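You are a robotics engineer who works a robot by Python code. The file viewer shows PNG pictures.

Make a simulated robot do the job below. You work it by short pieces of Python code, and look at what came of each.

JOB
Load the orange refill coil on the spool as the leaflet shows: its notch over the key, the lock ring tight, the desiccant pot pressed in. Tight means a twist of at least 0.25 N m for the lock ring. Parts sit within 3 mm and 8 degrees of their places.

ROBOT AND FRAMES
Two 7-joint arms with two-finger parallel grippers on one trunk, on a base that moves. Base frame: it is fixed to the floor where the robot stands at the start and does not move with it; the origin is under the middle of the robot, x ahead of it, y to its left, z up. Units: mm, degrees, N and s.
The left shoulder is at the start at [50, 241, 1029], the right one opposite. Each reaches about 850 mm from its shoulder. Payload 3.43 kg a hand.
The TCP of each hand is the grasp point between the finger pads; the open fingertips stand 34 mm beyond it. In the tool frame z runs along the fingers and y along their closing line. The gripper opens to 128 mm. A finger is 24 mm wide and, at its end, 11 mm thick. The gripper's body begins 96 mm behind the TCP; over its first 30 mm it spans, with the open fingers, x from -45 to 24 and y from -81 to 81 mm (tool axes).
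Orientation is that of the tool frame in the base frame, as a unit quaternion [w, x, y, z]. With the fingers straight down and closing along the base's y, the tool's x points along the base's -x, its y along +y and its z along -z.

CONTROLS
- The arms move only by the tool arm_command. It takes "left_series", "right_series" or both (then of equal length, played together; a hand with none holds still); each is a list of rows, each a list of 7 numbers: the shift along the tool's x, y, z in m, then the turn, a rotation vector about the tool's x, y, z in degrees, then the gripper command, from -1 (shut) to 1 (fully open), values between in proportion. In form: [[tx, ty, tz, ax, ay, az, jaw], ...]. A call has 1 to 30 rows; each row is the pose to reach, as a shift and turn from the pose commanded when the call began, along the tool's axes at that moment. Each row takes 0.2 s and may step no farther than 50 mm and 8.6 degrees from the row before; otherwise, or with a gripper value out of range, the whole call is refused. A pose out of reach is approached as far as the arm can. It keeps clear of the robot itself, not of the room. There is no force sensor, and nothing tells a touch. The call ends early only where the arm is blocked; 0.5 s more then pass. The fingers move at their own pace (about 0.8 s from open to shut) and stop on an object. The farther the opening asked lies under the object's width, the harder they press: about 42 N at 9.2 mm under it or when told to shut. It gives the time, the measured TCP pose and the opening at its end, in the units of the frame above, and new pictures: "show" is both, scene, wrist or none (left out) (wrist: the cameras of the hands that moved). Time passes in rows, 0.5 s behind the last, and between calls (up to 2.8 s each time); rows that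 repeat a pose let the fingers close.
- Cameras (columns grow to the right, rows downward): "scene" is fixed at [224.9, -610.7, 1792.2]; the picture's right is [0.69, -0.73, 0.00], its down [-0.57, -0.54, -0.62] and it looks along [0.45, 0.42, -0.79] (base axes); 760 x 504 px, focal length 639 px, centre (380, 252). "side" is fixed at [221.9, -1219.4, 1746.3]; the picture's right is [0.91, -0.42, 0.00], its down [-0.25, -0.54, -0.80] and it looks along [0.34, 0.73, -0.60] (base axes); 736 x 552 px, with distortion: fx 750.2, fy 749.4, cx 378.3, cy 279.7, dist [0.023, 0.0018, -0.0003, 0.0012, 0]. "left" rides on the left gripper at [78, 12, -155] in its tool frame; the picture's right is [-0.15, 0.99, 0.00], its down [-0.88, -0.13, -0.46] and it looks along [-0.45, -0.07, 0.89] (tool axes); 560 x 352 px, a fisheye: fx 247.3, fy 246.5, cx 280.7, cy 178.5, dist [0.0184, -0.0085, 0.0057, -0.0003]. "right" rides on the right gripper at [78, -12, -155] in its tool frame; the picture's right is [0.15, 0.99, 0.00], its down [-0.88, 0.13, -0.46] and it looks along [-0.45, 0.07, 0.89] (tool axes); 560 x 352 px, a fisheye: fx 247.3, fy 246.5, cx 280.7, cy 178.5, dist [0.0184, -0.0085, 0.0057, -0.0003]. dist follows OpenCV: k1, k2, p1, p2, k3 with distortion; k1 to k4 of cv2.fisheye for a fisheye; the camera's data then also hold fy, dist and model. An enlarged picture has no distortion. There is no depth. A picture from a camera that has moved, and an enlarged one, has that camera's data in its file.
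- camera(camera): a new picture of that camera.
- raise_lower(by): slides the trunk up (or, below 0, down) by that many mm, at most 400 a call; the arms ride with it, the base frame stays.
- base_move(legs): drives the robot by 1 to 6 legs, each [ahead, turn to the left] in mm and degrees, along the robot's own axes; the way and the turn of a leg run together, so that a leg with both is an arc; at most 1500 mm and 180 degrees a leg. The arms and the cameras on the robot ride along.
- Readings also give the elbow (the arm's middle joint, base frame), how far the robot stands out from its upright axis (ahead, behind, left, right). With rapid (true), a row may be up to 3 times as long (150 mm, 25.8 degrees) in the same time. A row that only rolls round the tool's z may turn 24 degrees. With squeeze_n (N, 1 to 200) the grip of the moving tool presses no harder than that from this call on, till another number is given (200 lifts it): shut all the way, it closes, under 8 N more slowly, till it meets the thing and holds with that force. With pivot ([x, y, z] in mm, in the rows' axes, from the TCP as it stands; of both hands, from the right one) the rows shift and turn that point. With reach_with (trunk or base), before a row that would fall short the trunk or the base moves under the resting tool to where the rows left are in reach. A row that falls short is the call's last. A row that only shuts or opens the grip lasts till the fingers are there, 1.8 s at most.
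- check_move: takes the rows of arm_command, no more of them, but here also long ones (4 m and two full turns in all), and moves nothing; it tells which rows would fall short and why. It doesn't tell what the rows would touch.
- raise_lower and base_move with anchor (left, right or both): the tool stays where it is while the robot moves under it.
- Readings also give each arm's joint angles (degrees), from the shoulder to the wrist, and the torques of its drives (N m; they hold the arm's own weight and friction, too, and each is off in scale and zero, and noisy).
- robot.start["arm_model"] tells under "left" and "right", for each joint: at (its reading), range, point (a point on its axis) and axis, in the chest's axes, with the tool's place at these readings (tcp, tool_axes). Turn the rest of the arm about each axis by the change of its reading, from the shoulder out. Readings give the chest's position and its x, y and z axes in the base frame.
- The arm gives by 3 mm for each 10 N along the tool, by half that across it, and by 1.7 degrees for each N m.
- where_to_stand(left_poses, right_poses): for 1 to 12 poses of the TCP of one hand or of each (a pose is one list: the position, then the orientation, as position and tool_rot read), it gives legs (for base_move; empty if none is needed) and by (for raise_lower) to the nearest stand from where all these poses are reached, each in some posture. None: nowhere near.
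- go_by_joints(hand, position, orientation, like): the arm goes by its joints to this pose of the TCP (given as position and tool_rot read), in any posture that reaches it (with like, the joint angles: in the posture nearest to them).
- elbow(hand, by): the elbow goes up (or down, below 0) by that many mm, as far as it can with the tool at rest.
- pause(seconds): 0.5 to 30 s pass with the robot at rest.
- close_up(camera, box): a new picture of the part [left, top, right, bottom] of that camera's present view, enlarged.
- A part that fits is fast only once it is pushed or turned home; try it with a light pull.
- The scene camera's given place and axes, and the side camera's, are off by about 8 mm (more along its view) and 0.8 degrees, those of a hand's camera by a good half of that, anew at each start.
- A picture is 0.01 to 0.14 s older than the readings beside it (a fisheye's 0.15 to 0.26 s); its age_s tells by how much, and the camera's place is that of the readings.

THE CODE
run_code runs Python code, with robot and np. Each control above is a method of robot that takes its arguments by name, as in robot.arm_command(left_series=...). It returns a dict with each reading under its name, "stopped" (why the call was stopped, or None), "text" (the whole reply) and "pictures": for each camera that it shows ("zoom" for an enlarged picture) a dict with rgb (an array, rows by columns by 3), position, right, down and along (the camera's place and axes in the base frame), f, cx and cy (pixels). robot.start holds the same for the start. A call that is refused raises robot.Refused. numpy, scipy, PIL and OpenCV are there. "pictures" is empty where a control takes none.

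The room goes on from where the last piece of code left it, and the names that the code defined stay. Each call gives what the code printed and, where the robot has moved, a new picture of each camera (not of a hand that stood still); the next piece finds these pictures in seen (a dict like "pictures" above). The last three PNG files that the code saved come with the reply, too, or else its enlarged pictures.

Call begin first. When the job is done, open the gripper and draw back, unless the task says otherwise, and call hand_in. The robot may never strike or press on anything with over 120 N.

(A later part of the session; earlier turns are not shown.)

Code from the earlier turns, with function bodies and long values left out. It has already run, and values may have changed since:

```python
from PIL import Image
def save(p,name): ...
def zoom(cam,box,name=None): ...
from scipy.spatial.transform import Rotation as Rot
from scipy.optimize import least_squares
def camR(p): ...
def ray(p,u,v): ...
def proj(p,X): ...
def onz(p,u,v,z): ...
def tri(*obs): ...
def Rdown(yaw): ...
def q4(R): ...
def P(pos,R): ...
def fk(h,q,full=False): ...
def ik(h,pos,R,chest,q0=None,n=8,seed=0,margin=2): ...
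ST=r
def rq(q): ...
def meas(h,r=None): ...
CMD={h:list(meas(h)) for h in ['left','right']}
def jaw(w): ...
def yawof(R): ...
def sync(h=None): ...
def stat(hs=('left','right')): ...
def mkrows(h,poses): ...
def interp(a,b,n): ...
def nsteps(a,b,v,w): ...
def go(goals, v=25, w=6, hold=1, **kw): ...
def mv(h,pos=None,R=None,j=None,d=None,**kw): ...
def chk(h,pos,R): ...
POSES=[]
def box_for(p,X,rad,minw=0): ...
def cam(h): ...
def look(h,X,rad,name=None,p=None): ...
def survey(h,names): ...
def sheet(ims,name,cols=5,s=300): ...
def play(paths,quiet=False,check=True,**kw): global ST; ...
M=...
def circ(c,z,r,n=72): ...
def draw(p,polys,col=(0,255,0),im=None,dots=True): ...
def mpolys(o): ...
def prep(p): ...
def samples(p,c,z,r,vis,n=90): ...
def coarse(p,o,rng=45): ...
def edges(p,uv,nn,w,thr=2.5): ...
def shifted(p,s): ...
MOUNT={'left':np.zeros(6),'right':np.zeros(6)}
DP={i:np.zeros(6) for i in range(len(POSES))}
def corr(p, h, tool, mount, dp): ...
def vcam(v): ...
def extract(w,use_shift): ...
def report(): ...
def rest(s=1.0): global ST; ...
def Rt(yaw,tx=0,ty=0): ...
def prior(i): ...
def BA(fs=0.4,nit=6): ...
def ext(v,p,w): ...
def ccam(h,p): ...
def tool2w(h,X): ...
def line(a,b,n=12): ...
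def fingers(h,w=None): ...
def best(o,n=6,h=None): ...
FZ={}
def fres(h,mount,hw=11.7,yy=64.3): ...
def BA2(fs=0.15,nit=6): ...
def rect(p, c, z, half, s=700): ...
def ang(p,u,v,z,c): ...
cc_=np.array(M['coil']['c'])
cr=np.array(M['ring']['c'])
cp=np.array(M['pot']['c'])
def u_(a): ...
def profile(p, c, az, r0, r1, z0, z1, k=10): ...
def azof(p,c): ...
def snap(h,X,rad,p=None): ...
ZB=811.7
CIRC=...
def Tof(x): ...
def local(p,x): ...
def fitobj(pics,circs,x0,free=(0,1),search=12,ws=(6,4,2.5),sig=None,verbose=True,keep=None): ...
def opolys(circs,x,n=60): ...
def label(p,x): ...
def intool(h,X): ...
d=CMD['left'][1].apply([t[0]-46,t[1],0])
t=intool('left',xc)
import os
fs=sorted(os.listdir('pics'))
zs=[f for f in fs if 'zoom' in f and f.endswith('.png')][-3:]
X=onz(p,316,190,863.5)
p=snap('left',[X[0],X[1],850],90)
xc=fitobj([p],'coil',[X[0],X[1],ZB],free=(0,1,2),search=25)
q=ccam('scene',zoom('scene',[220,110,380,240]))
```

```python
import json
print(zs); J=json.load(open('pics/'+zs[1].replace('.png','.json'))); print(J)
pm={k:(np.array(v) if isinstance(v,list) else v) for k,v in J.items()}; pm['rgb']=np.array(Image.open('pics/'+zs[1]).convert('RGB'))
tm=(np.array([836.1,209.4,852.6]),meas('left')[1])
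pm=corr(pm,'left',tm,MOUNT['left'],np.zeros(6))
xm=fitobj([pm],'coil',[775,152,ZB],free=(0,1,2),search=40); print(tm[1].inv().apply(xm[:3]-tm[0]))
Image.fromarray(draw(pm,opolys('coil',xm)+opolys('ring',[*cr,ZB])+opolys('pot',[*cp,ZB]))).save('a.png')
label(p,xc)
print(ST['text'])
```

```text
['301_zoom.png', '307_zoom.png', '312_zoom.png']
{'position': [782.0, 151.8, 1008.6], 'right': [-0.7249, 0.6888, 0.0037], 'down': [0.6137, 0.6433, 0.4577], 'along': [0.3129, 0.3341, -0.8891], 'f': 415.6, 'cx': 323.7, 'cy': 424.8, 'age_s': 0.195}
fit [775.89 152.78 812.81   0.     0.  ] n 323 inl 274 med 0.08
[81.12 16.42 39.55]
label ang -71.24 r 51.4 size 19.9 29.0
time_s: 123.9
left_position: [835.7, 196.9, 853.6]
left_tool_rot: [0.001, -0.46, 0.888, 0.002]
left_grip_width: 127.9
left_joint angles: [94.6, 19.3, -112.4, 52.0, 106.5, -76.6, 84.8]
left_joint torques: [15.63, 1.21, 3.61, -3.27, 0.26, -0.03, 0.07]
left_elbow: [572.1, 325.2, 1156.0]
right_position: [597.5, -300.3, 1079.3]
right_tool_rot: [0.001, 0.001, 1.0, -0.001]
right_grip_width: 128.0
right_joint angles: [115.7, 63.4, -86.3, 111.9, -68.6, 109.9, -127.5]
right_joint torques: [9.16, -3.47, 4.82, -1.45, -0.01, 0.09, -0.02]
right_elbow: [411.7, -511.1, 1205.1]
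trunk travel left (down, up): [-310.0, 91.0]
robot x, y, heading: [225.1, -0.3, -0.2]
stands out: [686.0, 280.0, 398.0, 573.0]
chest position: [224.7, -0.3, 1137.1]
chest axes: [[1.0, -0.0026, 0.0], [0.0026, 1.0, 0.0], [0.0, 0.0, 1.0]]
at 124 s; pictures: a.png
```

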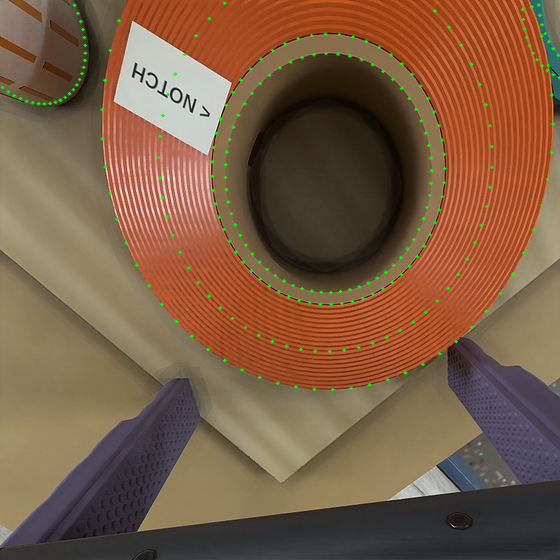

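```python
_fit=fitobj
def fitobj(pics,circs,x0,free=(0,1),search=12,ws=(6,4,2.5),verbose=True,keep=None,minin=0.6):
    if isinstance(circs,str): circs=CIRC[circs]
    x=np.array(list(x0)+[0]*(5-len(x0)),float); free=list(free)
    for p in pics: prep(p)
    for it,w in enumerate(ws):
        E=[]
        for p in pics:
            q=local(p,x)
            if it==0 and search:
                M['tmp']=dict(c=[0,0],circ={i:list(c) for i,c in enumerate(circs)}); s,_=coarse(q,'tmp',search); del M['tmp']; q=shifted(q,s)
            for z,r,vis in circs:
                uv,nn=samples(q,[0,0],z,r,vis,n=120)
                if keep is not None and len(uv):
                    k=keep(p,uv,z,r); uv=uv[k];nn=nn[k]
                if len(uv):
                    e=edges(p,uv,nn,w)
                    if len(e): E.append((p,z,r,e))
        def res(y):
            xx=x.copy();xx[free]=y;out=[]
            for p,z,r,e in E:
                q=local(p,xx); d=np.c_[(e[:,0]-q['cx'])/q['f'],(e[:,1]-q['cy'])/q['f'],np.ones(len(e))]@camR(q)
                X=q['position']+d*((z-q['position'][2])/d[:,2])[:,None]; out.append(np.hypot(X[:,0],X[:,1])-r)
            return np.concatenate(out)
        s=least_squares(res,x[free],loss='cauchy',f_scale=0.4 if it==0 else 0.15); x[free]=s.x
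    r=res(x[free]); inl=(abs(r)<0.25).mean()
    if verbose: print('fit',x,'n',len(r),'inl %.2f'%inl,'med %.2f'%np.median(abs(r)))
    if inl<minin:
        Image.fromarray(draw(pics[0],opolys(circs,x))).save('bad.png'); raise RuntimeError('bad fit')
    return x
t=intool('left',xc)
mv('left',d=CMD['left'][1].apply([0,t[1],0]),v=6)
mv('left',d=CMD['left'][1].apply([t[0]-49,0,0]),v=5); rest()
p=snap('left',[xc[0],xc[1],850],90); xc=fitobj([p],'coil',xc,free=(0,1,2)); t=intool('left',xc); print(t)
Image.fromarray(draw(p,opolys('coil',xc)+fingers('left'))).save('a.png')
```

```text
left [817.2 209.4 853.9] yaw 54.8 z [ 0.  0. -1.] err [-0.79  0.74 -0.1 ] [ 0.21 -0.15 -0.23] w 127.9 q [  97   24 -115   61  106  -74   88] tq [14.97, 0.46, 4.13, -3.56, 0.35, -0.07, 0.04]
left [803.6 191.7 853.9] yaw 54.8 z [ 0.  0. -1.] err [-1.59  1.32 -0.1 ] [ 0.21 -0.15 -0.23] w 127.9 q [  98   24 -115   66  106  -74   93] tq [14.47, 0.04, 4.63, -3.4, 0.32, -0.1, 0.0]
fit [776.3  152.02 811.79   0.     0.  ] n 352 inl 0.94 med 0.06
[48.09 -0.67 41.63]
at 128 s; pictures: scene, left, side, a.png
```

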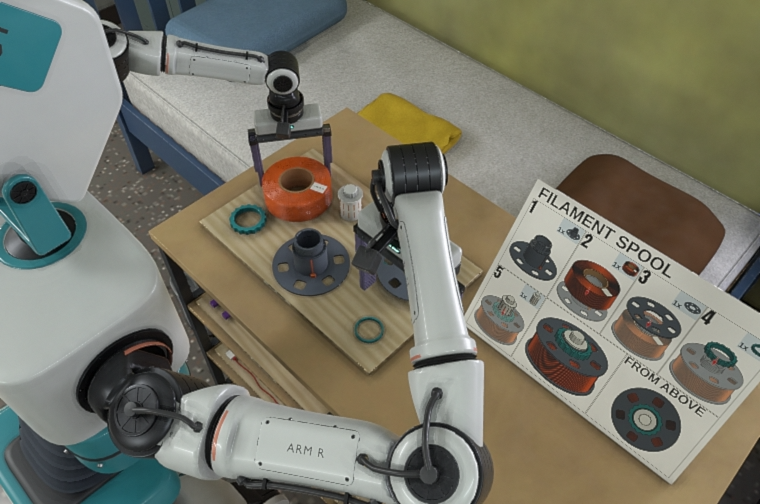

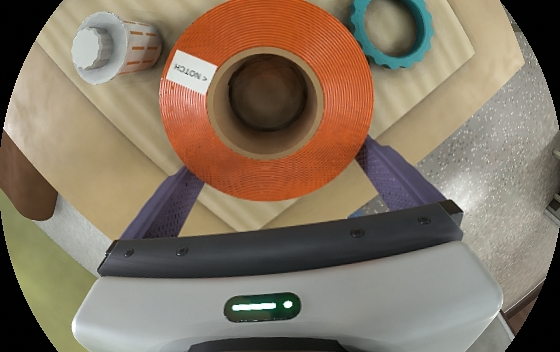

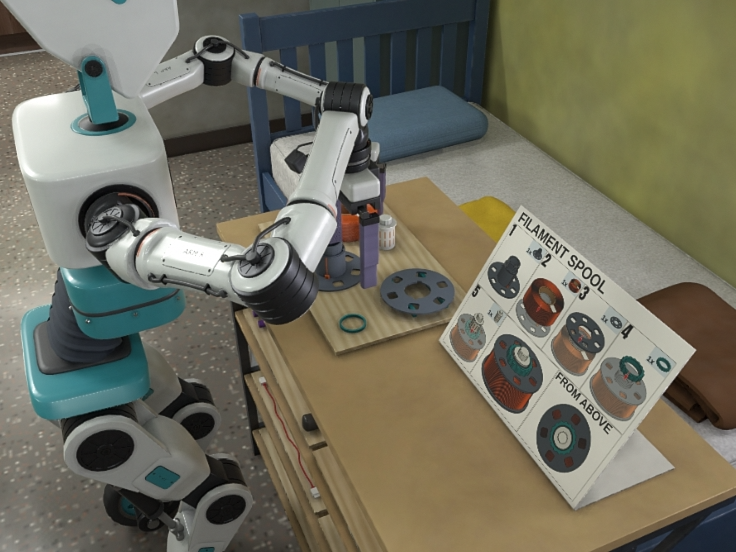

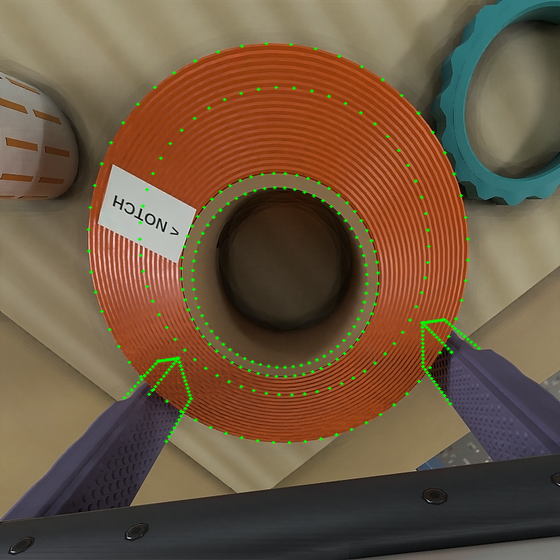

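```python
def grip(h,w,n=5,**kw):
    j=jaw(w); return play({h:[(CMD[h][0],CMD[h][1],j)]*n},check=False,**kw)
mv('left',d=CMD['left'][1].apply([t[0]-39.5,t[1],0]),v=2.5); rest()
def coilnow(free=(0,1,2)):
    global xc,p
    p=snap('left',[xc[0],xc[1],xc[2]+40],90); xc=fitobj([p],'coil',xc,free=free); t=intool('left',xc); print('in tool',t,'w',ST['left_grip_width']); return t
coilnow()
grip('left',112); rest(); coilnow()
rest(3); coilnow()
Image.fromarray(draw(p,opolys('coil',xc)+fingers('left'))).save('a.png')
```

```text
left [799.6 185.1 852.9] yaw 54.8 z [ 0.  0. -1.] err [-1.2   2.14 -1.1 ] [ 0.21 -0.15 -0.23] w 127.9 q [  98   24 -115   67  105  -74   94] tq [15.27, 0.19, 4.15, -2.75, 0.28, 0.02, 0.04]
fit [776.78 152.51 812.03   0.     0.  ] n 334 inl 0.95 med 0.05
in tool [39.79 -0.29 40.73] w 127.9
left [799.6 185.  852.8] yaw 54.8 z [-0.  0. -1.] err [-1.2   2.04 -1.2 ] [ 0.26  0.   -0.23] w 126.4 q [  98   24 -115   67  105  -74   94] tq [15.13, 0.87, 4.42, -3.05, 0.28, -0.02, 0.0]
fit [776.84 152.46 812.07   0.     0.  ] n 336 inl 0.94 med 0.05
in tool [39.86 -0.28 40.58] w 126.0
fit [776.83 152.47 812.08   0.     0.  ] n 336 inl 0.94 med 0.05
in tool [39.85 -0.28 40.57] w 126.0
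at 135 s; pictures: scene, left, side, a.png
```

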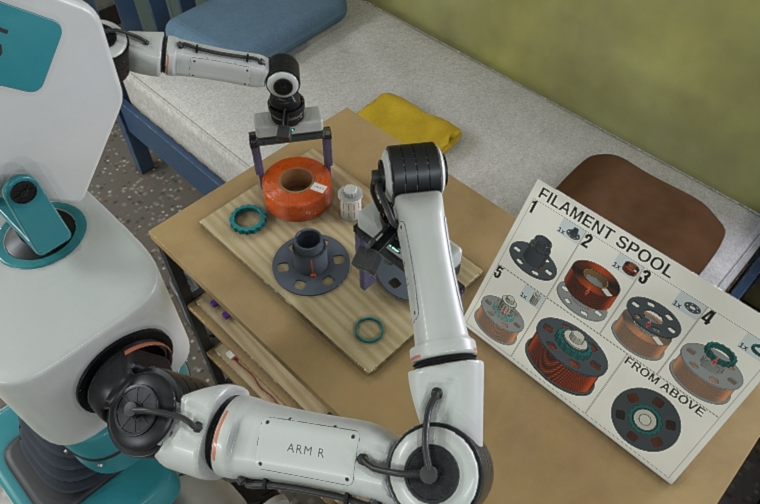

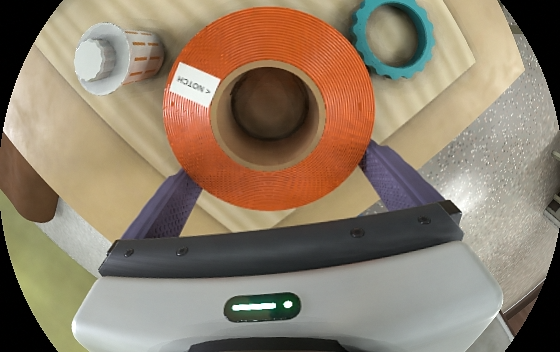

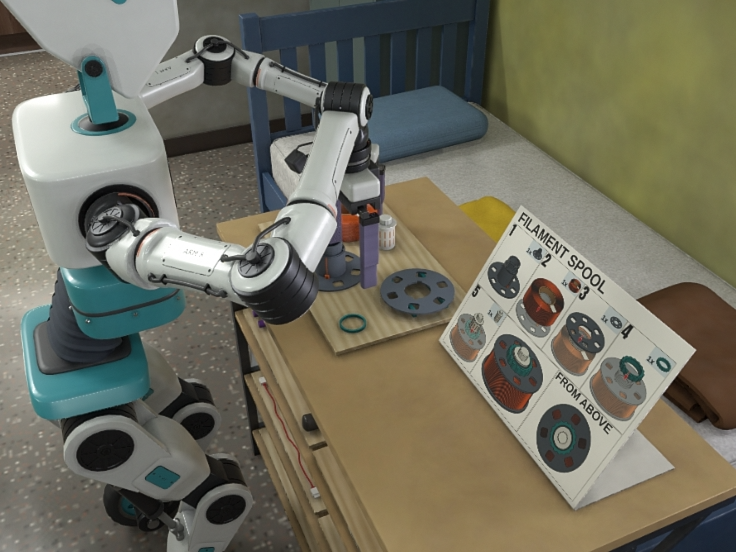

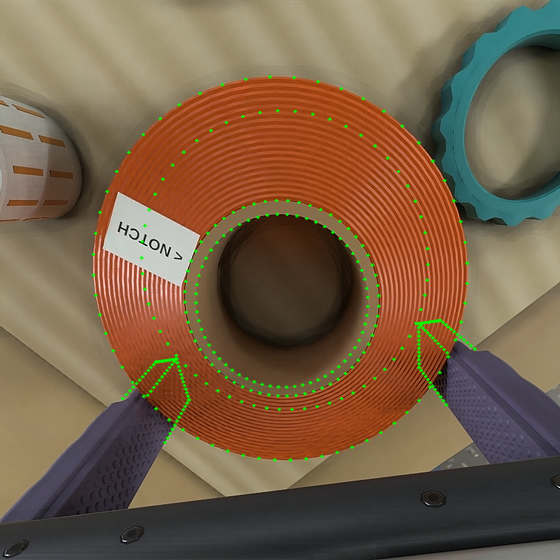

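```python
coilnow((0,1,2,3,4))
mv('left',d=[0,0,8],v=2); rest(); xc[2]+=7; coilnow((0,1,2,3,4))
rest(10); coilnow((0,1,2,3,4)); label(p,xc)
q=ccam('scene',zoom('scene',[230,120,370,240])); 
Image.fromarray(draw(q,opolys('coil',xc))).save('a.png')
```

```text
fit [776.74 152.44 812.14  -0.03   0.13] n 336 inl 0.93 med 0.06
in tool [39.93 -0.21 40.51] w 126.0
left [801.8 184.7 861.6] yaw 55.0 z [ 0.    0.01 -1.  ] err [ 1.    1.74 -0.4 ] [ 0.46 -0.15  0.03] w 126.0 q [  99   24 -114   67  105  -74   94] tq [17.25, 1.22, 5.61, -3.88, 0.51, -0.09, 0.02]
fit [776.31 151.9  820.46  -0.2   -0.  ] n 338 inl 0.91 med 0.06
in tool [40.98  1.76 41.24] w 126.0
fit [776.22 151.98 820.31  -0.11  -0.01] n 340 inl 0.91 med 0.06
in tool [41.05  1.92 41.1 ] w 126.0
label ang -71.08 r 51.5 size 20.2 29.0
at 148 s; pictures: scene, left, side, a.png
```

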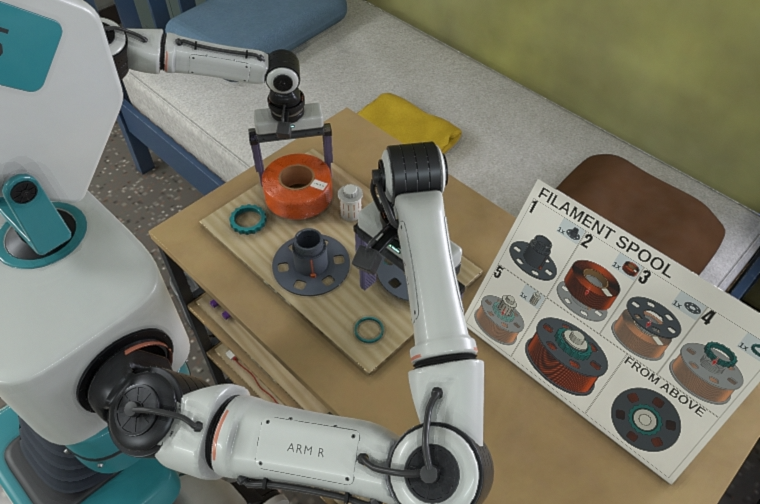

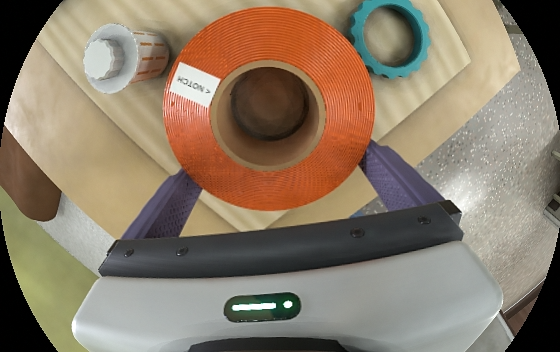

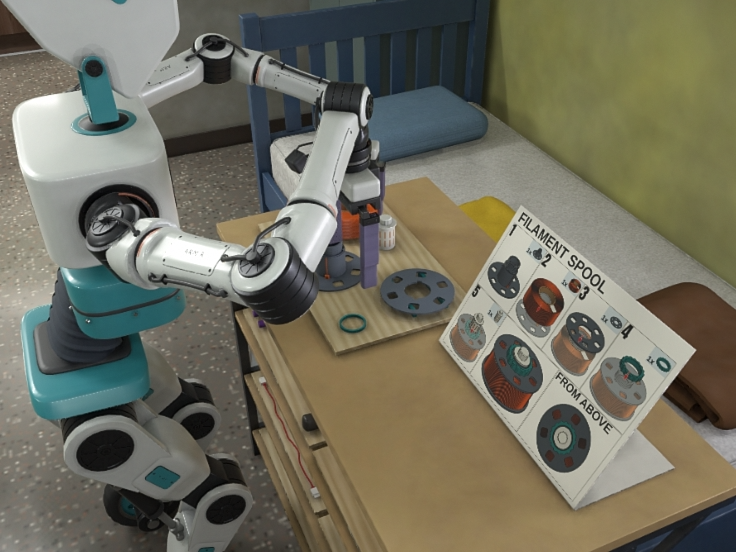

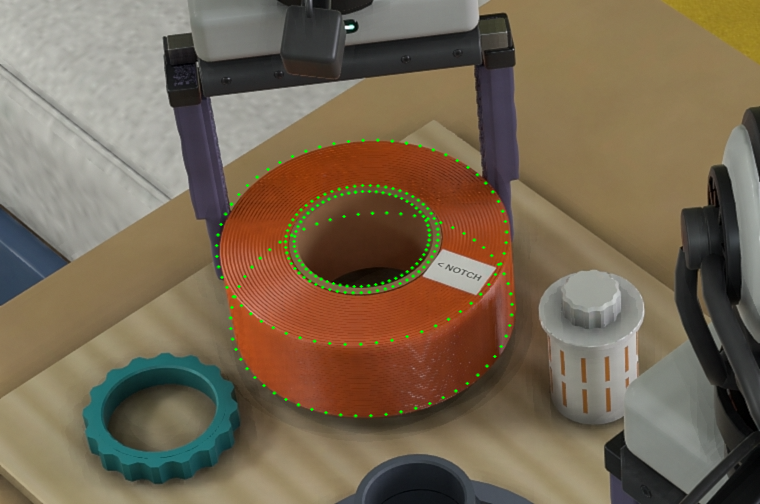

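```python
for h in ['left','right']:
    A=[];B=[]
    for i in range(17,len(POSES)):
        P_=POSES[i]
        if P_['h']!=h: continue
        f=P_['full']; tp,tR=P_['meas']; cp_,cR=P_['cmd']
        a=tR.inv().apply(f['position']-tp); b=cR.inv().apply(f['position']-cp_)
        print(h,i,a,b,tR.inv().apply(f['along']).round(4), 'q',np.round(P_['q'],1))
        A.append(a);B.append(b)
    print(np.mean(A,0),np.std(A,0),np.mean(B,0),np.std(B,0))
f=cam('left'); tp,tR=meas('left'); print(tR.inv().apply(f['position']-tp), f['position'], seen['left']['position'])
```

```text
left 17 [  78.     11.32 -154.76] [  78.9   11.3 -152.4] [-0.45 -0.07  0.89] q [ 110.8   18.8 -107.9   74.   111.8  -85.5   51.3]
left 18 [  77.67   12.26 -154.6 ] [  78.89   12.   -154.52] [-0.45 -0.07  0.89] q [ 122.2   22.7 -111.   110.9   89.9  -70.6   86.9]
left 19 [  79.33   10.5  -155.37] [  78.98   12.4  -152.97] [-0.45 -0.06  0.89] q [ 110.2   16.9 -104.8   76.8  123.4  -94.4   56.8]
left 20 [  76.59   12.93 -154.68] [  78.5    13.13 -154.75] [-0.45 -0.06  0.89] q [105.8  38.3 -99.1  91.9 118.1 -70.7  50. ]
left 21 [  80.1    11.63 -153.33] [  80.2    11.67 -153.29] [-0.45 -0.06  0.89] q [ 117.9    9.5 -113.1   84.1  111.   -97.    66.1]
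left 22 [  78.4    11.51 -154.21] [  78.17   10.   -154.91] [-0.45 -0.07  0.89] q [103.7  31.3 -95.4  89.4 109.7 -79.4 -32.6]
left 23 [  77.86   11.75 -156.36] [  77.19   13.33 -153.29] [-0.45 -0.07  0.89] q [ 121.4   30.1 -111.8  106.7  100.2  -73.5  152.5]
[  78.28   11.7  -154.76] [1.06 0.7  0.87] [  78.69   11.98 -153.73] [0.85 1.06 0.91]
right 24 [  77.35  -11.49 -154.4 ] [  75.8  -12.4 -154.6] [-0.45  0.07  0.89] q [ 101.    21.   -91.2   75.8  -80.6   95.1 -125.2]
right 25 [  77.69  -12.18 -154.6 ] [  78.16  -10.   -155.61] [-0.45  0.07  0.89] q [107.3  27.2 -94.6 111.6 -99.5  84.7 -94.9]
right 26 [  78.82  -10.78 -156.06] [  78.65  -11.   -154.53] [-0.45  0.07  0.89] q [ 101.3   18.6  -89.7   79.5  -69.6  101.2 -117.3]
right 27 [  77.01  -11.63 -154.94] [  77.2   -12.13 -155.71] [-0.45  0.07  0.89] q [  93.3   37.7  -81.    91.1  -72.5   80.5 -126. ]
right 28 [  77.26  -10.34 -155.38] [  77.3    -9.35 -155.8 ] [-0.45  0.07  0.89] q [ 110.7   12.5 -102.6   84.1  -76.5  103.1 -112.1]
right 29 [  77.63  -11.18 -156.46] [  78.4   -11.85 -154.74] [-0.45  0.07  0.89] q [ 113.6   24.7 -105.1   99.5  -84.2   77.3  -16.9]
right 30 [  76.81  -11.27 -155.8 ] [  76.89  -12.13 -155.6 ] [-0.45  0.07  0.89] q [ 115.1   21.1 -106.7   88.1  -66.3   84.2   42.1]
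right 31 [  78.4   -10.54 -154.38] [  77.85  -10.94 -155.51] [-0.45  0.07  0.89] q [104.9  29.5 -93.5  92.  -72.2  84.4 -57.7]
[  77.62  -11.18 -155.25] [0.64 0.57 0.74] [  77.53  -11.23 -155.26] [0.87 1.03 0.51]
[  78.48   12.76 -154.35] [ 745.3  126.9 1015.6] [ 745.3  126.9 1015.6]
at 148 s; pictures: none, as the robot has not moved
```

```python
NOM={}
for h in ['left','right']:
    Rs=[P_['meas'][1].inv()*Rot.from_matrix(camR(P_['full']).T) for P_ in POSES if P_['h']==h]
    NOM[h]=(np.array([77.9,11.6 if h=='left' else -11.6,-155.0]),Rot.concatenate(Rs).mean())
    print(h,NOM[h][1].as_matrix().T.round(4).tolist())
def tfc(h,p):
    R=Rot.from_matrix(camR(p).T)*NOM[h][1].inv(); return np.array(p['position'])-R.apply(NOM[h][0]),R
for P_ in POSES:
    if 'meas' in P_: P_.setdefault('read',P_['meas']); P_['meas']=tfc(P_['h'],P_['full'])
for k in FZ: FZ[k]=(FZ[k][0],tfc(k[0],FZ[k][0]))
def prior(i):
    if 'meas' not in POSES[i]: return np.array([12,12,12,1,1,1])
    if POSES[i].get('loose'): return np.array([4,4,4,2,2,2])
    return np.array([.6,.6,.6,.08,.08,.08])
BA2();report()
for i in range(17,len(POSES)): print(i,POSES[i]['h'],DP[i],POSES[i]['meas'][0]+DP[i][:3]-POSES[i]['cmd'][0])
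TOOL={}
def ccam(h,p):
    if h in MOUNT:
        TOOL[h]=tfc(h,p); return corr(p,h,TOOL[h],MOUNT[h],np.zeros(6))
    return corr(p,h,None,None,DP[15 if h=='scene' else 16])
def tool2w(h,X):
    p,R=TOOL[h]; return p+R.apply(X)
def intool(h,X):
    p,R=TOOL[h]; return R.inv().apply(np.array(X[:3])-p)
```

```text
left [[-0.1466, 0.9892, -0.0007], [-0.8805, -0.1308, -0.4557], [-0.4509, -0.0662, 0.8901]]
right [[0.1468, 0.9892, -0.0005], [-0.8802, 0.1304, -0.4564], [-0.4514, 0.0674, 0.8898]]
F [-0.13  0.28] [-0.17  0.   -0.03 -0.09 -0.05  0.16  0.27  0.18  0.19  0.02 -0.    0.18  0.19 -0.11 -0.    0.03]
{'left': array([-2.49,  0.29, -7.65, -0.44, -0.18, -0.03]), 'right': array([-1.97, -1.85, 10.01, -0.01, -0.02, -0.8 ])}
spool [674.66   0.31] {'ft': (816.06, 74.67), 'fb': (812.3, 74.67), 'ni': (887.91, 21.84), 'no': (887.91, 26.44)}
coil [802.88 161.28] {'ci': (863.94, 32.5), 'co': (863.94, 36.66), 'ot': (863.53, 69.65), 'ob': (813.42, 69.65)}
top [ 798.55 -158.66] {'ot': (830.13, 74.62), 'it': (830.13, 27.02)}
ring [659.42 172.6 ] {'it': (825.24, 27.0), 'ib': (813.05, 27.0)}
thin [ 646.02 -183.65] {'ot': (818.28, 25.84), 'ob': (812.14, 25.84), 'it': (818.28, 22.37), 'ib': (812.14, 22.37)}
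pot [819.86  38.8 ] {'lt': (872.69, 24.78), 'b': (814.2, 21.36)}
17 left [ 0.08  0.5   0.53 -0.   -0.06  0.04] [-0.97  0.45 -2.12]
18 left [-0.1   0.97  0.11  0.04 -0.    0.11] [-1.    0.54 -0.93]
19 left [ 0.21  0.16  0.27 -0.01  0.02 -0.02] [-0.89  0.35 -1.27]
20 left [-0.57 -0.64 -0.04 -0.02 -0.02 -0.02] [-1.29  0.58 -0.95]
21 left [ 0.79 -0.4   0.31 -0.01  0.01  0.03] [-1.28  0.36 -1.12]
22 left [-0.16 -0.14 -0.55 -0.    0.04 -0.03] [-1.63  0.52 -1.09]
23 left [ 0.2  -0.5  -0.28 -0.02  0.   -0.06] [-0.93  0.59 -2.31]
24 right [-0.23 -0.11  1.21 -0.    0.02  0.05] [ 1.8  -0.47  0.81]
25 right [-0.24 -0.42 -0.03  0.02  0.03 -0.04] [-0.4   1.59  0.88]
26 right [ 0.34  0.53  0.09  0.04 -0.02  0.01] [ 0.17  1.3  -0.03]
27 right [-0.55  0.87  0.15 -0.02 -0.04  0.04] [ 0.5  -0.06  0.69]
28 right [-0.18 -0.35 -0.13  0.02  0.02 -0.03] [0.65 1.91 0.  ]
29 right [-0.16 -0.04 -0.93  0.03  0.05 -0.02] [ 0.05  0.44 -1.1 ]
30 right [ 0.43 -0.04 -0.48 -0.01 -0.02 -0.05] [-0.84  0.31  0.13]
31 right [ 0.06 -0.5  -0.22 -0.06 -0.05  0.03] [0.64 0.46 0.17]
at 148 s; pictures: none, as the robot has not moved
```

```python
ZB=812.3
CIRC={'spool':[(3.76,74.67,'far'),(0,74.67,'near'),(75.6,21.84,'all'),(75.6,26.44,'all')],
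      'neck':[(75.6,21.84,'all'),(75.6,26.44,'all')],
      'coil':[(51.64,32.5,'all'),(51.64,36.66,'all'),(51.23,69.65,'far'),(1.1,69.65,'near')],
      'top':[(4,74.62,'all'),(4,27.02,'all')],
      'ring':[(12.94,27.0,'near'),(0.75,27.0,'far')],
      'pot':[(60.4,24.78,'far'),(1.9,21.36,'near')]}
cs=np.array(M['spool']['c']);ct=np.array(M['top']['c']);cr=np.array(M['ring']['c']);cp=np.array(M['pot']['c'])
tC=coilnow((0,1,2,3,4)); la=label(p,xc); print(yawof(TOOL['left'][1]), TOOL['left'][0]-CMD['left'][0])
def coilnow(free=(0,1,2,3,4)):
    global xc,p
    f=cam('left'); ccam('left',f); X=tool2w('left',tC)
    p=snap('left',X+[0,0,40],88,p=f); xc=fitobj([p],'coil',X,free=free); t=intool('left',xc); print('in tool',t,'w',ST['left_grip_width'],'tool-cmd',TOOL['left'][0]-CMD['left'][0]); return t
mv('left',d=[0,0,82],v=10); rest(0.5); coilnow()
Rn=Rdown(55+(-125.7-la))
tgt=np.r_[cs,900]-Rn.apply(tC)+[1.1,-0.5,1.2]
mv('left',tgt,Rn,v=12,w=4); rest(); coilnow(); label(p,xc)
xs=fitobj([p],'neck',[*cs,ZB],free=(0,1))
Image.fromarray(draw(p,opolys('coil',xc)+opolys('neck',xs))).save('a.png')
```

```text
fit [776.44 150.58 820.22  -0.11  -0.  ] n 337 inl 0.92 med 0.05
in tool [41.1  -0.33 40.46] w 126.0
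label ang -70.94 r 51.3 size 20.1 28.9
54.88295975748008 [-1.04  1.34 -1.21]
left [799.9 184.4 942.3] yaw 54.9 z [-0.    0.01 -1.  ] err [-0.9   1.44 -1.7 ] [ 0.36  0.06 -0.08] w 126.0 q [ 106   25 -111   67  109  -83   94] tq [17.3, 1.2, 5.6, -3.89, 0.33, -0.01, 0.05]
fit [776.21 150.81 902.82  -0.    -0.02] n 321 inl 0.88 med 0.06
in tool [41.02 -0.29 40.55] w 126.0 tool-cmd [-1.25  1.48 -0.54]
left [715.4  -0.2 940.8] yaw 0.3 z [-0.  0. -1.] err [-1.46 -0.52 -0.86] [0.11 0.23 0.1 ] w 126.0 q [ 106    8 -105   76  108  -82   66] tq [15.77, 2.75, 5.47, -3.46, 0.37, 0.0, 0.11]
fit [674.38  -0.08 899.76   0.04   0.48] n 340 inl 0.87 med 0.05
in tool [41.07 -0.24 40.56] w 126.0 tool-cmd [-1.21  0.17 -1.54]
label ang -125.51 r 51.4 size 29.0 19.9
fit [674.17  -0.32 812.3    0.     0.  ] n 198 inl 0.45 med 0.35
Traceback (most recent call last):
  File "code35", line 19, in <module>
    xs=fitobj([p],'neck',[*cs,ZB],free=(0,1))
  File "code30", line 30, in fitobj
    Image.fromarray(draw(pics[0],opolys(circs,x))).save('bad.png'); raise RuntimeError('bad fit')
                                                                    ^^^^^^^^^^^^^^^^^^^^^^^^^^^^^
RuntimeError: bad fit
at 156 s; pictures: scene, left, side, bad.png
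```

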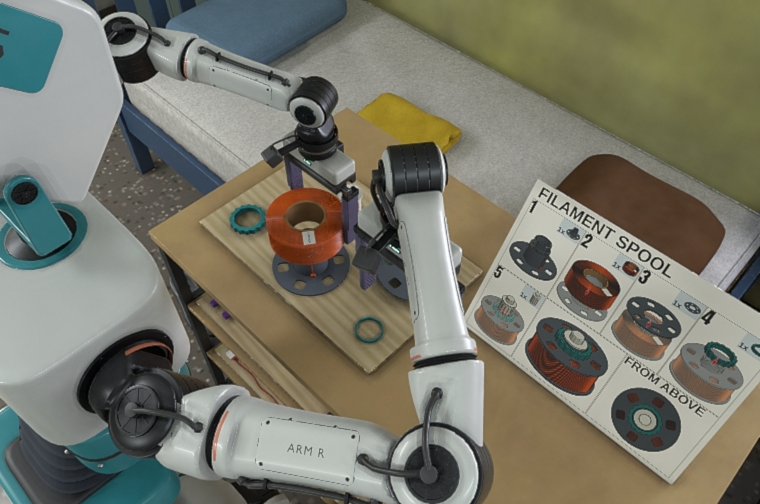

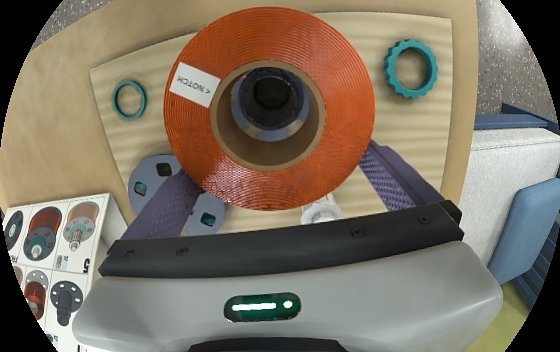

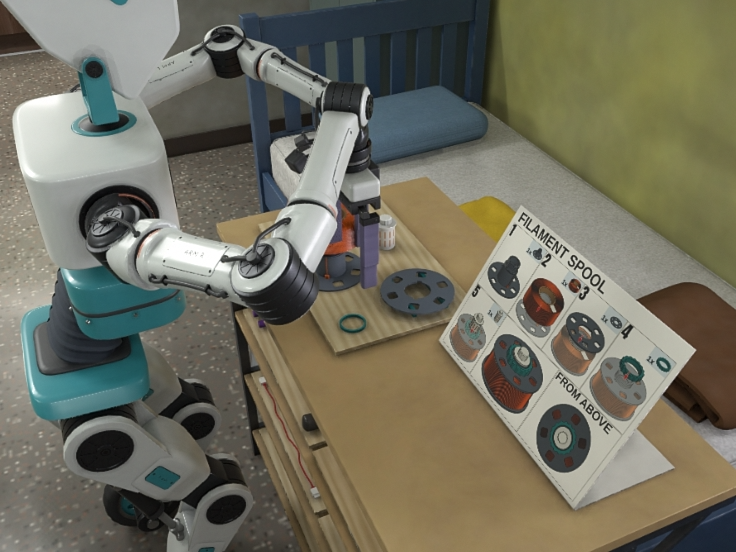

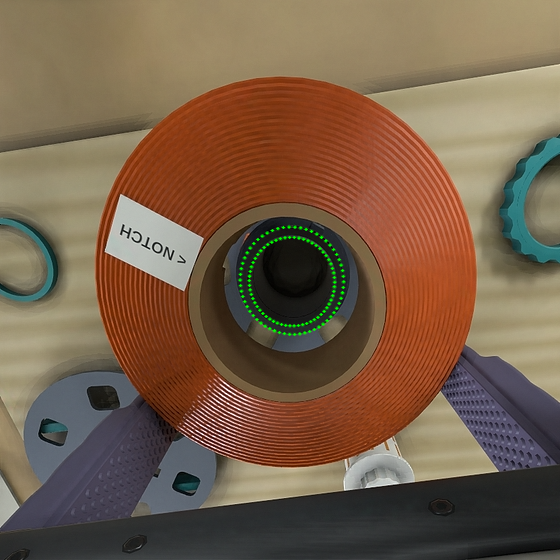

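```python
def gam(p,g=0.6):
    q={k:v for k,v in p.items() if k not in('lab','mask')}; q['rgb']=(255*(p['rgb']/255.)**g).astype(np.uint8); return q
def nomask(p):
    prep(p); p['mask'][:]=False; return p
pn=nomask(gam(snap('left',[*cs,888],38)))
xs=fitobj([pn],'neck',[*cs,ZB],free=(0,1),search=0,ws=(8,5,4),minin=0)
Image.fromarray(draw(pn,opolys('neck',xs))).save('a.png')
q=ccam('scene',zoom('scene',[245,180,385,305])); xq=fitobj([q],CIRC['spool'][:2],[*cs,ZB],minin=0); xq2=fitobj([q],'coil',xc,minin=0)
Image.fromarray(draw(q,opolys('coil',xq2)+opolys('spool',xq)+[line(np.r_[cs,816]+32*u_(-125.7),np.r_[cs,960]+32*u_(-125.7),40)])).save('b.png')
```

```text
fit [674.29  -0.19 812.3    0.     0.  ] n 168 inl 0.91 med 0.06
fit [674.71   0.44 812.3    0.     0.  ] n 84 inl 0.94 med 0.06
fit [674.92   0.96 899.76   0.04   0.48] n 313 inl 0.85 med 0.11
at 156 s; pictures: a.png, b.png
```

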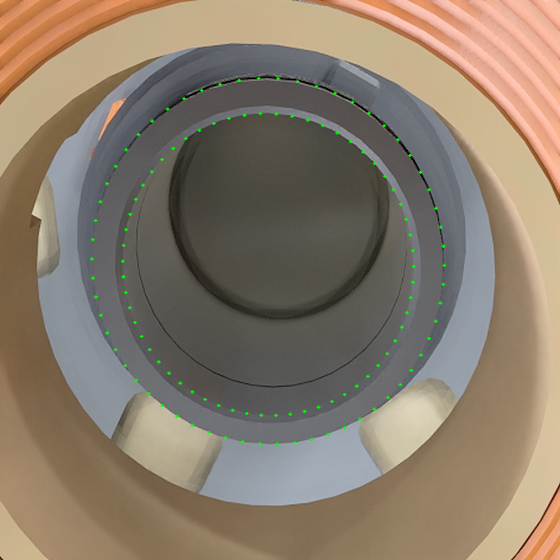

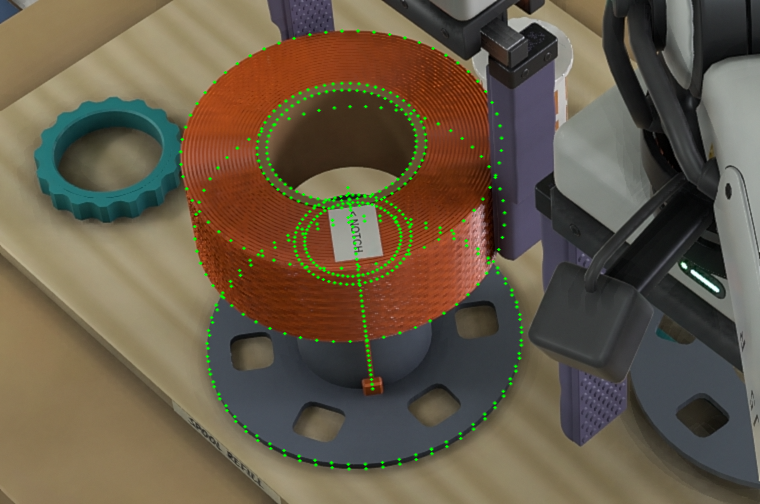

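```python
def neck(h,free=(0,1),rad=40):
    global pn
    pn=nomask(gam(snap(h,[*cs,888],rad)))
    return fitobj([pn],'neck',[*cs,ZB],free=free,search=0,ws=(8,5,4),minin=0.5)
mv('left',d=[0,0,-28],v=5); rest(); coilnow(); xs=neck('left'); print('coil-neck',xc[:2]-xs[:2])
Image.fromarray(draw(pn,opolys('neck',xs))).save('a.png')
```

```text
left [716.8  -0.4 912.4] yaw 0.5 z [-0.  0. -1.] err [-0.06 -0.72 -1.26] [0.23 0.23 0.21] w 126.0 q [ 103    8 -106   76  106  -79   66] tq [15.06, 1.68, 5.73, -3.57, 0.5, -0.15, 0.01]
fit [675.76  -0.12 872.81   0.16   0.36] n 347 inl 0.89 med 0.05
in tool [41.11 -0.2  40.59] w 126.0 tool-cmd [ 0.09  0.04 -0.35]
fit [675.34  -0.06 812.3    0.     0.  ] n 205 inl 0.96 med 0.06
coil-neck [ 0.42 -0.06]
at 158 s; pictures: scene, left, side, a.png
```

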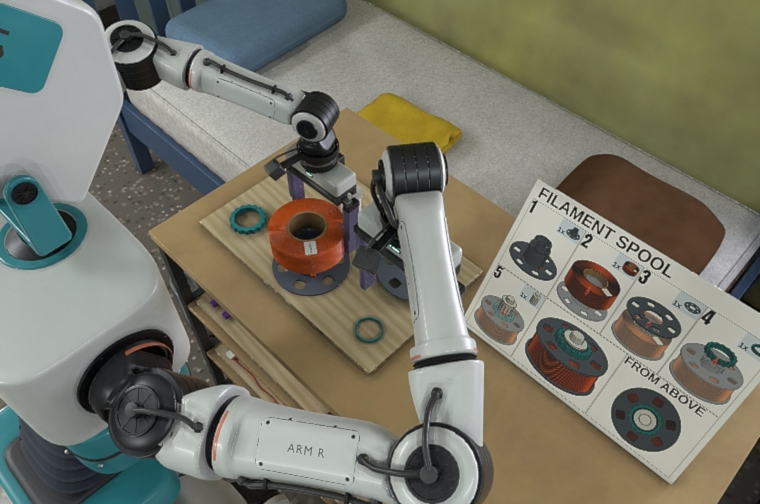

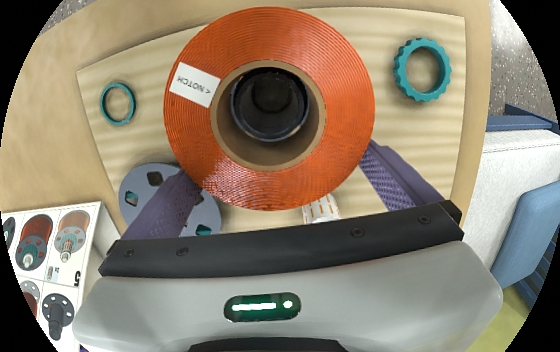

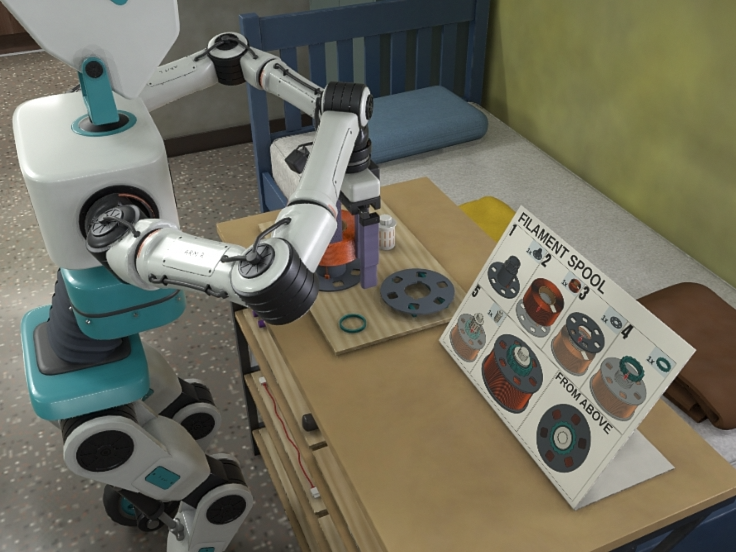

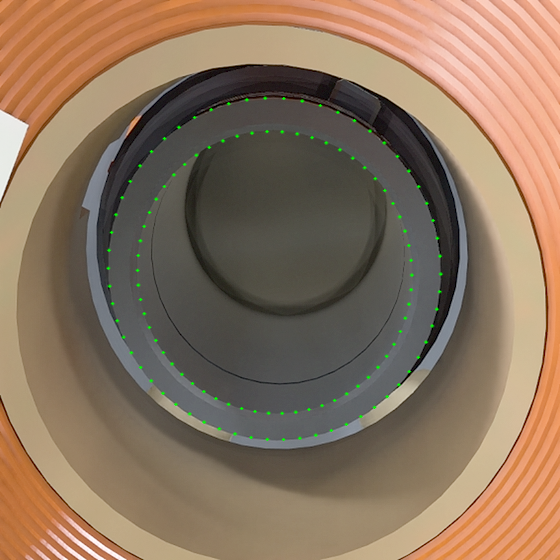

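```python
mv('left',d=[-0.3,0,-12],v=2); rest(0.5); t=coilnow(); xs=neck('left'); print('coil-neck',xc[:2]-xs[:2])
assert abs(t-tC).max()<1 and xc[2]<863
mv('left',d=[0,0,-17],v=3); rest(0.5); t=coilnow(); xs=neck('left'); print('coil-neck',xc[:2]-xs[:2])
assert abs(t-tC).max()<1
mv('left',d=[0,0,-16],v=3); rest(0.5); t=coilnow(); xs=neck('left'); print('coil-neck',xc[:2]-xs[:2]); label(p,xc)
q=ccam('scene',zoom('scene',[245,180,385,305],'b.png'))
```

```text
left [717.    1.2 899.7] yaw 0.3 z [-0.  0. -1.] err [ 0.44  0.88 -1.96] [0.23 0.12 0.1 ] w 126.0 q [ 102    8 -107   77  105  -78   67] tq [15.12, 2.58, 5.8, -3.22, 0.46, -0.07, 0.01]
fit [675.05   0.45 860.6    0.2    0.43] n 348 inl 0.90 med 0.05
in tool [41.09 -0.22 40.56] w 126.0 tool-cmd [-0.28  0.48 -0.64]
fit [675.1    0.01 812.3    0.     0.  ] n 230 inl 0.99 med 0.06
coil-neck [-0.05  0.45]
left [716.2   0.9 882.2] yaw 0.5 z [-0.  0. -1.] err [-0.36  0.58 -2.46] [0.11 0.23 0.21] w 126.0 q [ 100    7 -108   77  104  -76   67] tq [15.53, 1.54, 5.96, -2.95, 0.39, -0.06, 0.1]
fit [674.32   0.23 842.29   0.22   0.41] n 354 inl 0.92 med 0.05
in tool [41.13 -0.18 40.58] w 126.0 tool-cmd [-1.    0.31 -1.9 ]
fit [674.98  -0.39 812.3    0.     0.  ] n 232 inl 1.00 med 0.07
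coil-neck [-0.66  0.61]
left [716.    2.1 867.6] yaw 0.5 z [-0.  0. -1.] err [-0.56  1.78 -1.06] [0.11 0.23 0.21] w 126.0 q [  98    7 -109   76  102  -75   67] tq [15.71, 2.18, 5.73, -2.5, 0.42, -0.12, 0.07]
fit [676.39   0.99 827.23   0.05   0.37] n 347 inl 0.90 med 0.04
in tool [41.08 -0.23 40.55] w 126.0 tool-cmd [ 1.05  1.22 -1.02]
fit [676.47   0.58 812.3    0.     0.  ] n 227 inl 0.97 med 0.06
coil-neck [-0.08  0.4 ]
label ang -125.51 r 51.4 size 28.9 19.9
at 165 s; pictures: scene, left, side, b.png
```

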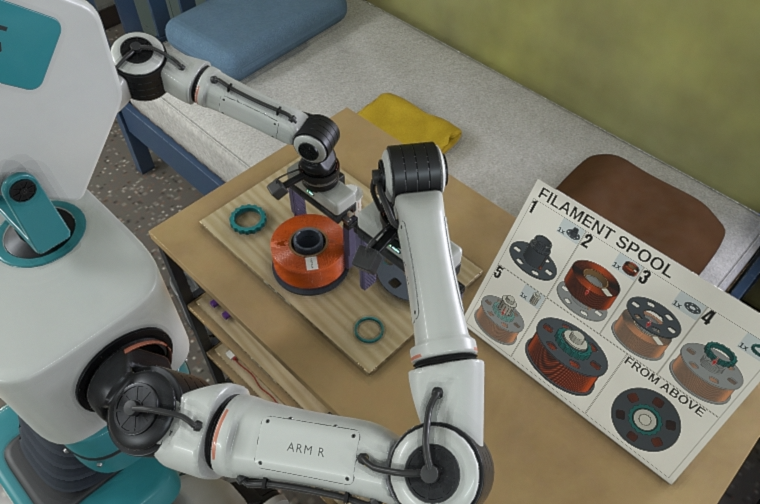

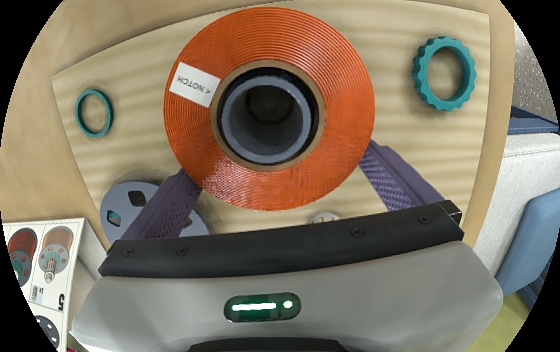

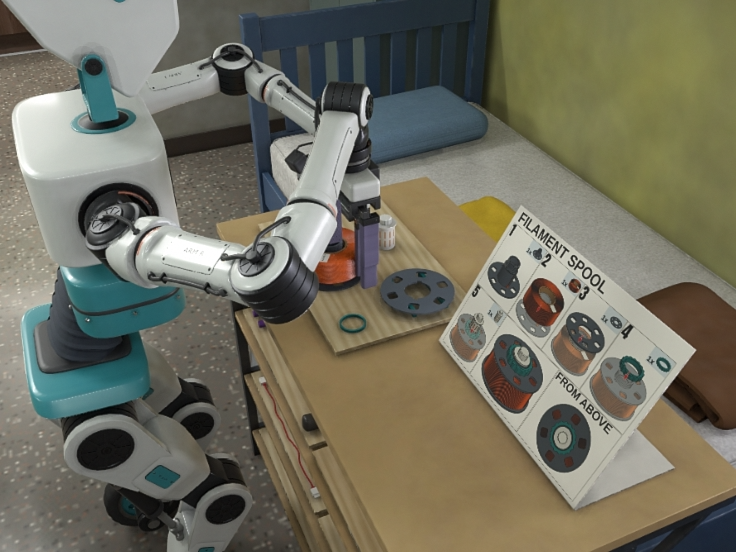

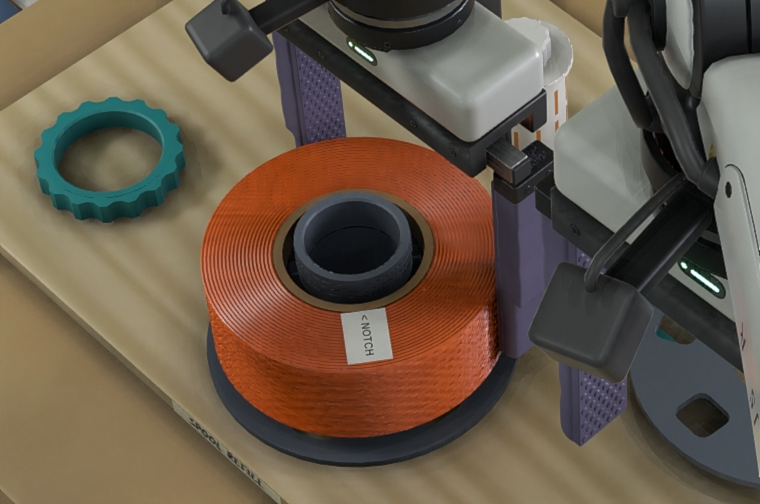

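```python
mv('left',d=[0,-0.3,-6],v=1.5); rest(0.5); t=coilnow(); xs=neck('left',(0,1,2)); print('coil-neck',xc[:3]-xs[:3])
assert abs(t-tC).max()<1 and xc[2]-xs[2]<10.5
mv('left',d=[0,0,-5.5],v=1.5); rest(0.5); t=coilnow(); xs=neck('left',(0,1,2)); print('coil-neck',xc[:3]-xs[:3]); label(p,xc)
q=ccam('scene',zoom('scene',[245,180,385,305])); xq=fitobj([q],CIRC['spool'][:2],[*cs,ZB],minin=0); xq2=fitobj([q],'coil',[*cs,816],free=(0,1,2),minin=0); save(q,'b.png')
```

```text
left [715.6   0.9 861.6] yaw 0.3 z [-0.  0. -1.] err [-0.96  0.88 -1.06] [0.23 0.23 0.1 ] w 126.0 q [  97    7 -109   76  102  -74   67] tq [15.04, 1.53, 5.87, -3.15, 0.45, -0.01, 0.01]
fit [673.96  -0.69 820.92   0.16   0.38] n 328 inl 0.80 med 0.05
in tool [41.11 -0.23 40.54] w 126.0 tool-cmd [-1.37 -0.34 -1.33]
fit [674.37  -0.22 812.36   0.     0.  ] n 232 inl 1.00 med 0.07
coil-neck [-0.41 -0.47  8.56]
left [716.5  -0.2 857. ] yaw 0.5 z [-0.  0. -1.] err [-0.06 -0.22 -0.16] [0.23 0.12 0.21] w 126.0 q [  97    7 -109   76  102  -74   67] tq [15.0, 1.15, 5.42, -2.91, 0.38, -0.09, -0.01]
fit [675.41   0.09 815.57   0.11   0.1 ] n 298 inl 0.82 med 0.07
in tool [41.08 -0.23 40.64] w 126.0 tool-cmd [-0.    0.53 -1.01]
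fit [675.13   0.31 811.82   0.     0.  ] n 232 inl 1.00 med 0.07
coil-neck [ 0.29 -0.22  3.75]
label ang -125.43 r 51.3 size 28.9 19.9
fit [674.68   0.78 812.3    0.     0.  ] n 77 inl 0.75 med 0.09
fit [675.27   0.69 815.98   0.     0.  ] n 289 inl 0.62 med 0.17
at 168 s; pictures: scene, left, side, b.png
```

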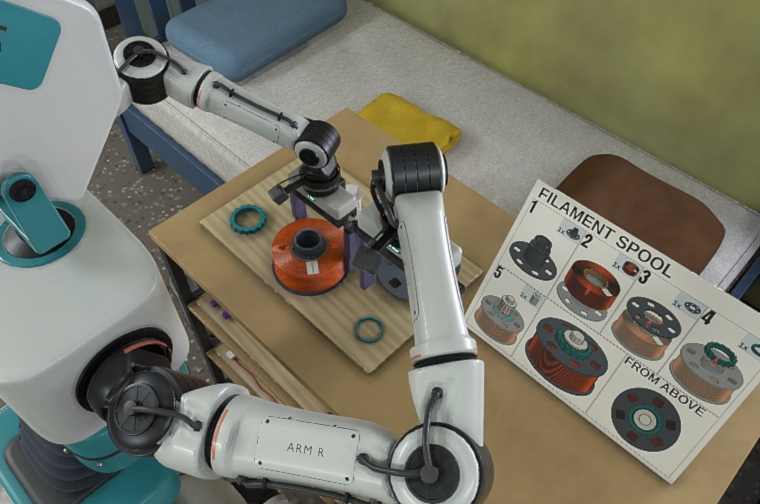

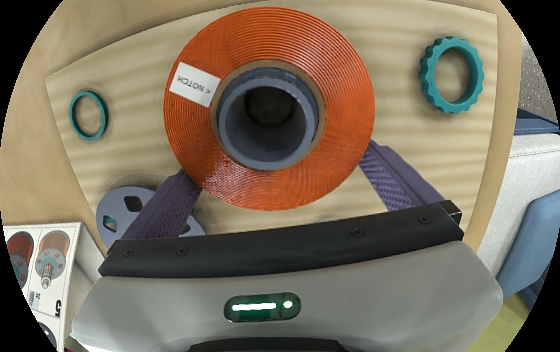

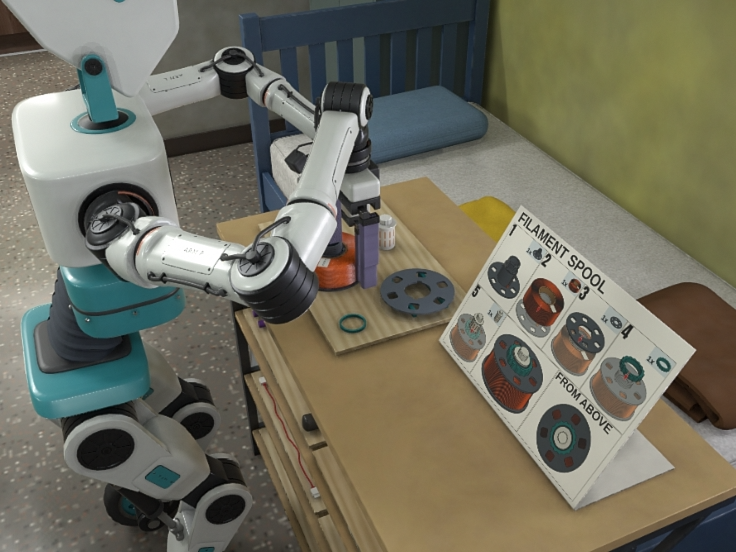

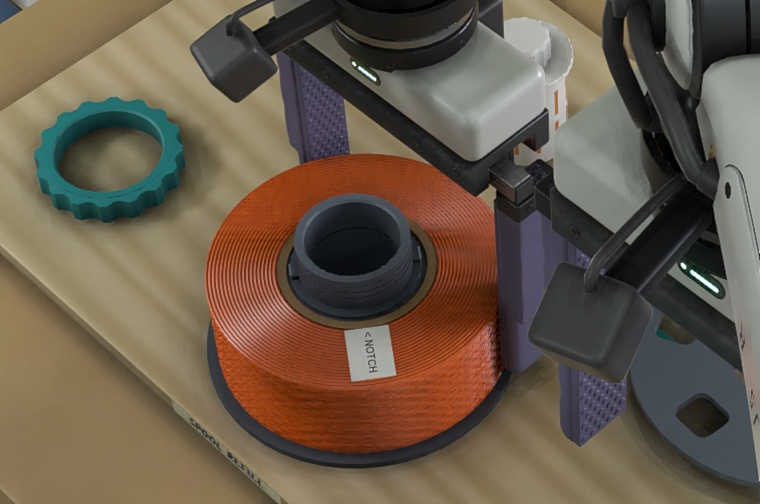

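```python
grip('left',128,4)
mv('left',d=[12,0,0],v=3); mv('left',d=[0,0,95],v=12); rest()
p=snap('left',[*cs,850],88); xc=fitobj([p],'coil',[*cs,816],free=(0,1,2)); label(p,xc); xs=neck('left',(0,1,2)); print(xc[:3]-xs[:3])
Image.fromarray(draw(p,opolys('coil',xc))).save('a.png')
mv('left',[640,280,1040],0)
```

```text
left [716.1   1.  855.1] yaw 0.5 z [-0.  0. -1.] err [-0.46  0.98 -2.06] [0.11 0.11 0.21] w 128.1 q [  97    7 -109   76  101  -74   67] tq [13.15, 2.01, 4.39, -2.2, 0.31, -0.13, 0.02]
left [727.9   2.2 855.8] yaw 0.5 z [-0.  0. -1.] err [-0.66  2.18 -1.36] [0.23 0.12 0.21] w 128.1 q [  96    6 -109   73  102  -75   65] tq [13.49, 0.91, 4.85, -2.07, 0.23, -0.05, 0.02]
left [727.3   1.9 949.5] yaw 0.5 z [-0.  0. -1.] err [-1.26  1.88 -2.66] [0.23 0.12 0.21] w 128.1 q [ 106    7 -105   73  109  -83   63] tq [13.84, 1.69, 4.57, -3.76, 0.28, -0.09, 0.03]
fit [675.82  -0.51 816.84   0.     0.  ] n 314 inl 0.93 med 0.06
label ang -125.46 r 51.3 size 28.9 19.8
fit [675.48  -0.29 812.39   0.     0.  ] n 240 inl 1.00 med 0.05
[ 0.34 -0.22  4.45]
left [ 637.7  280.5 1037.7] yaw -0.1 z [ 0. -0. -1.] err [-2.3  0.5 -2.3] [-0.11 -0.11 -0.11] w 128.1 q [ 121   58 -104  109  109  -97   50] tq [8.69, -3.02, 4.31, -3.55, 0.17, -0.1, 0.1]
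at 176 s; pictures: scene, left, side, a.png
```

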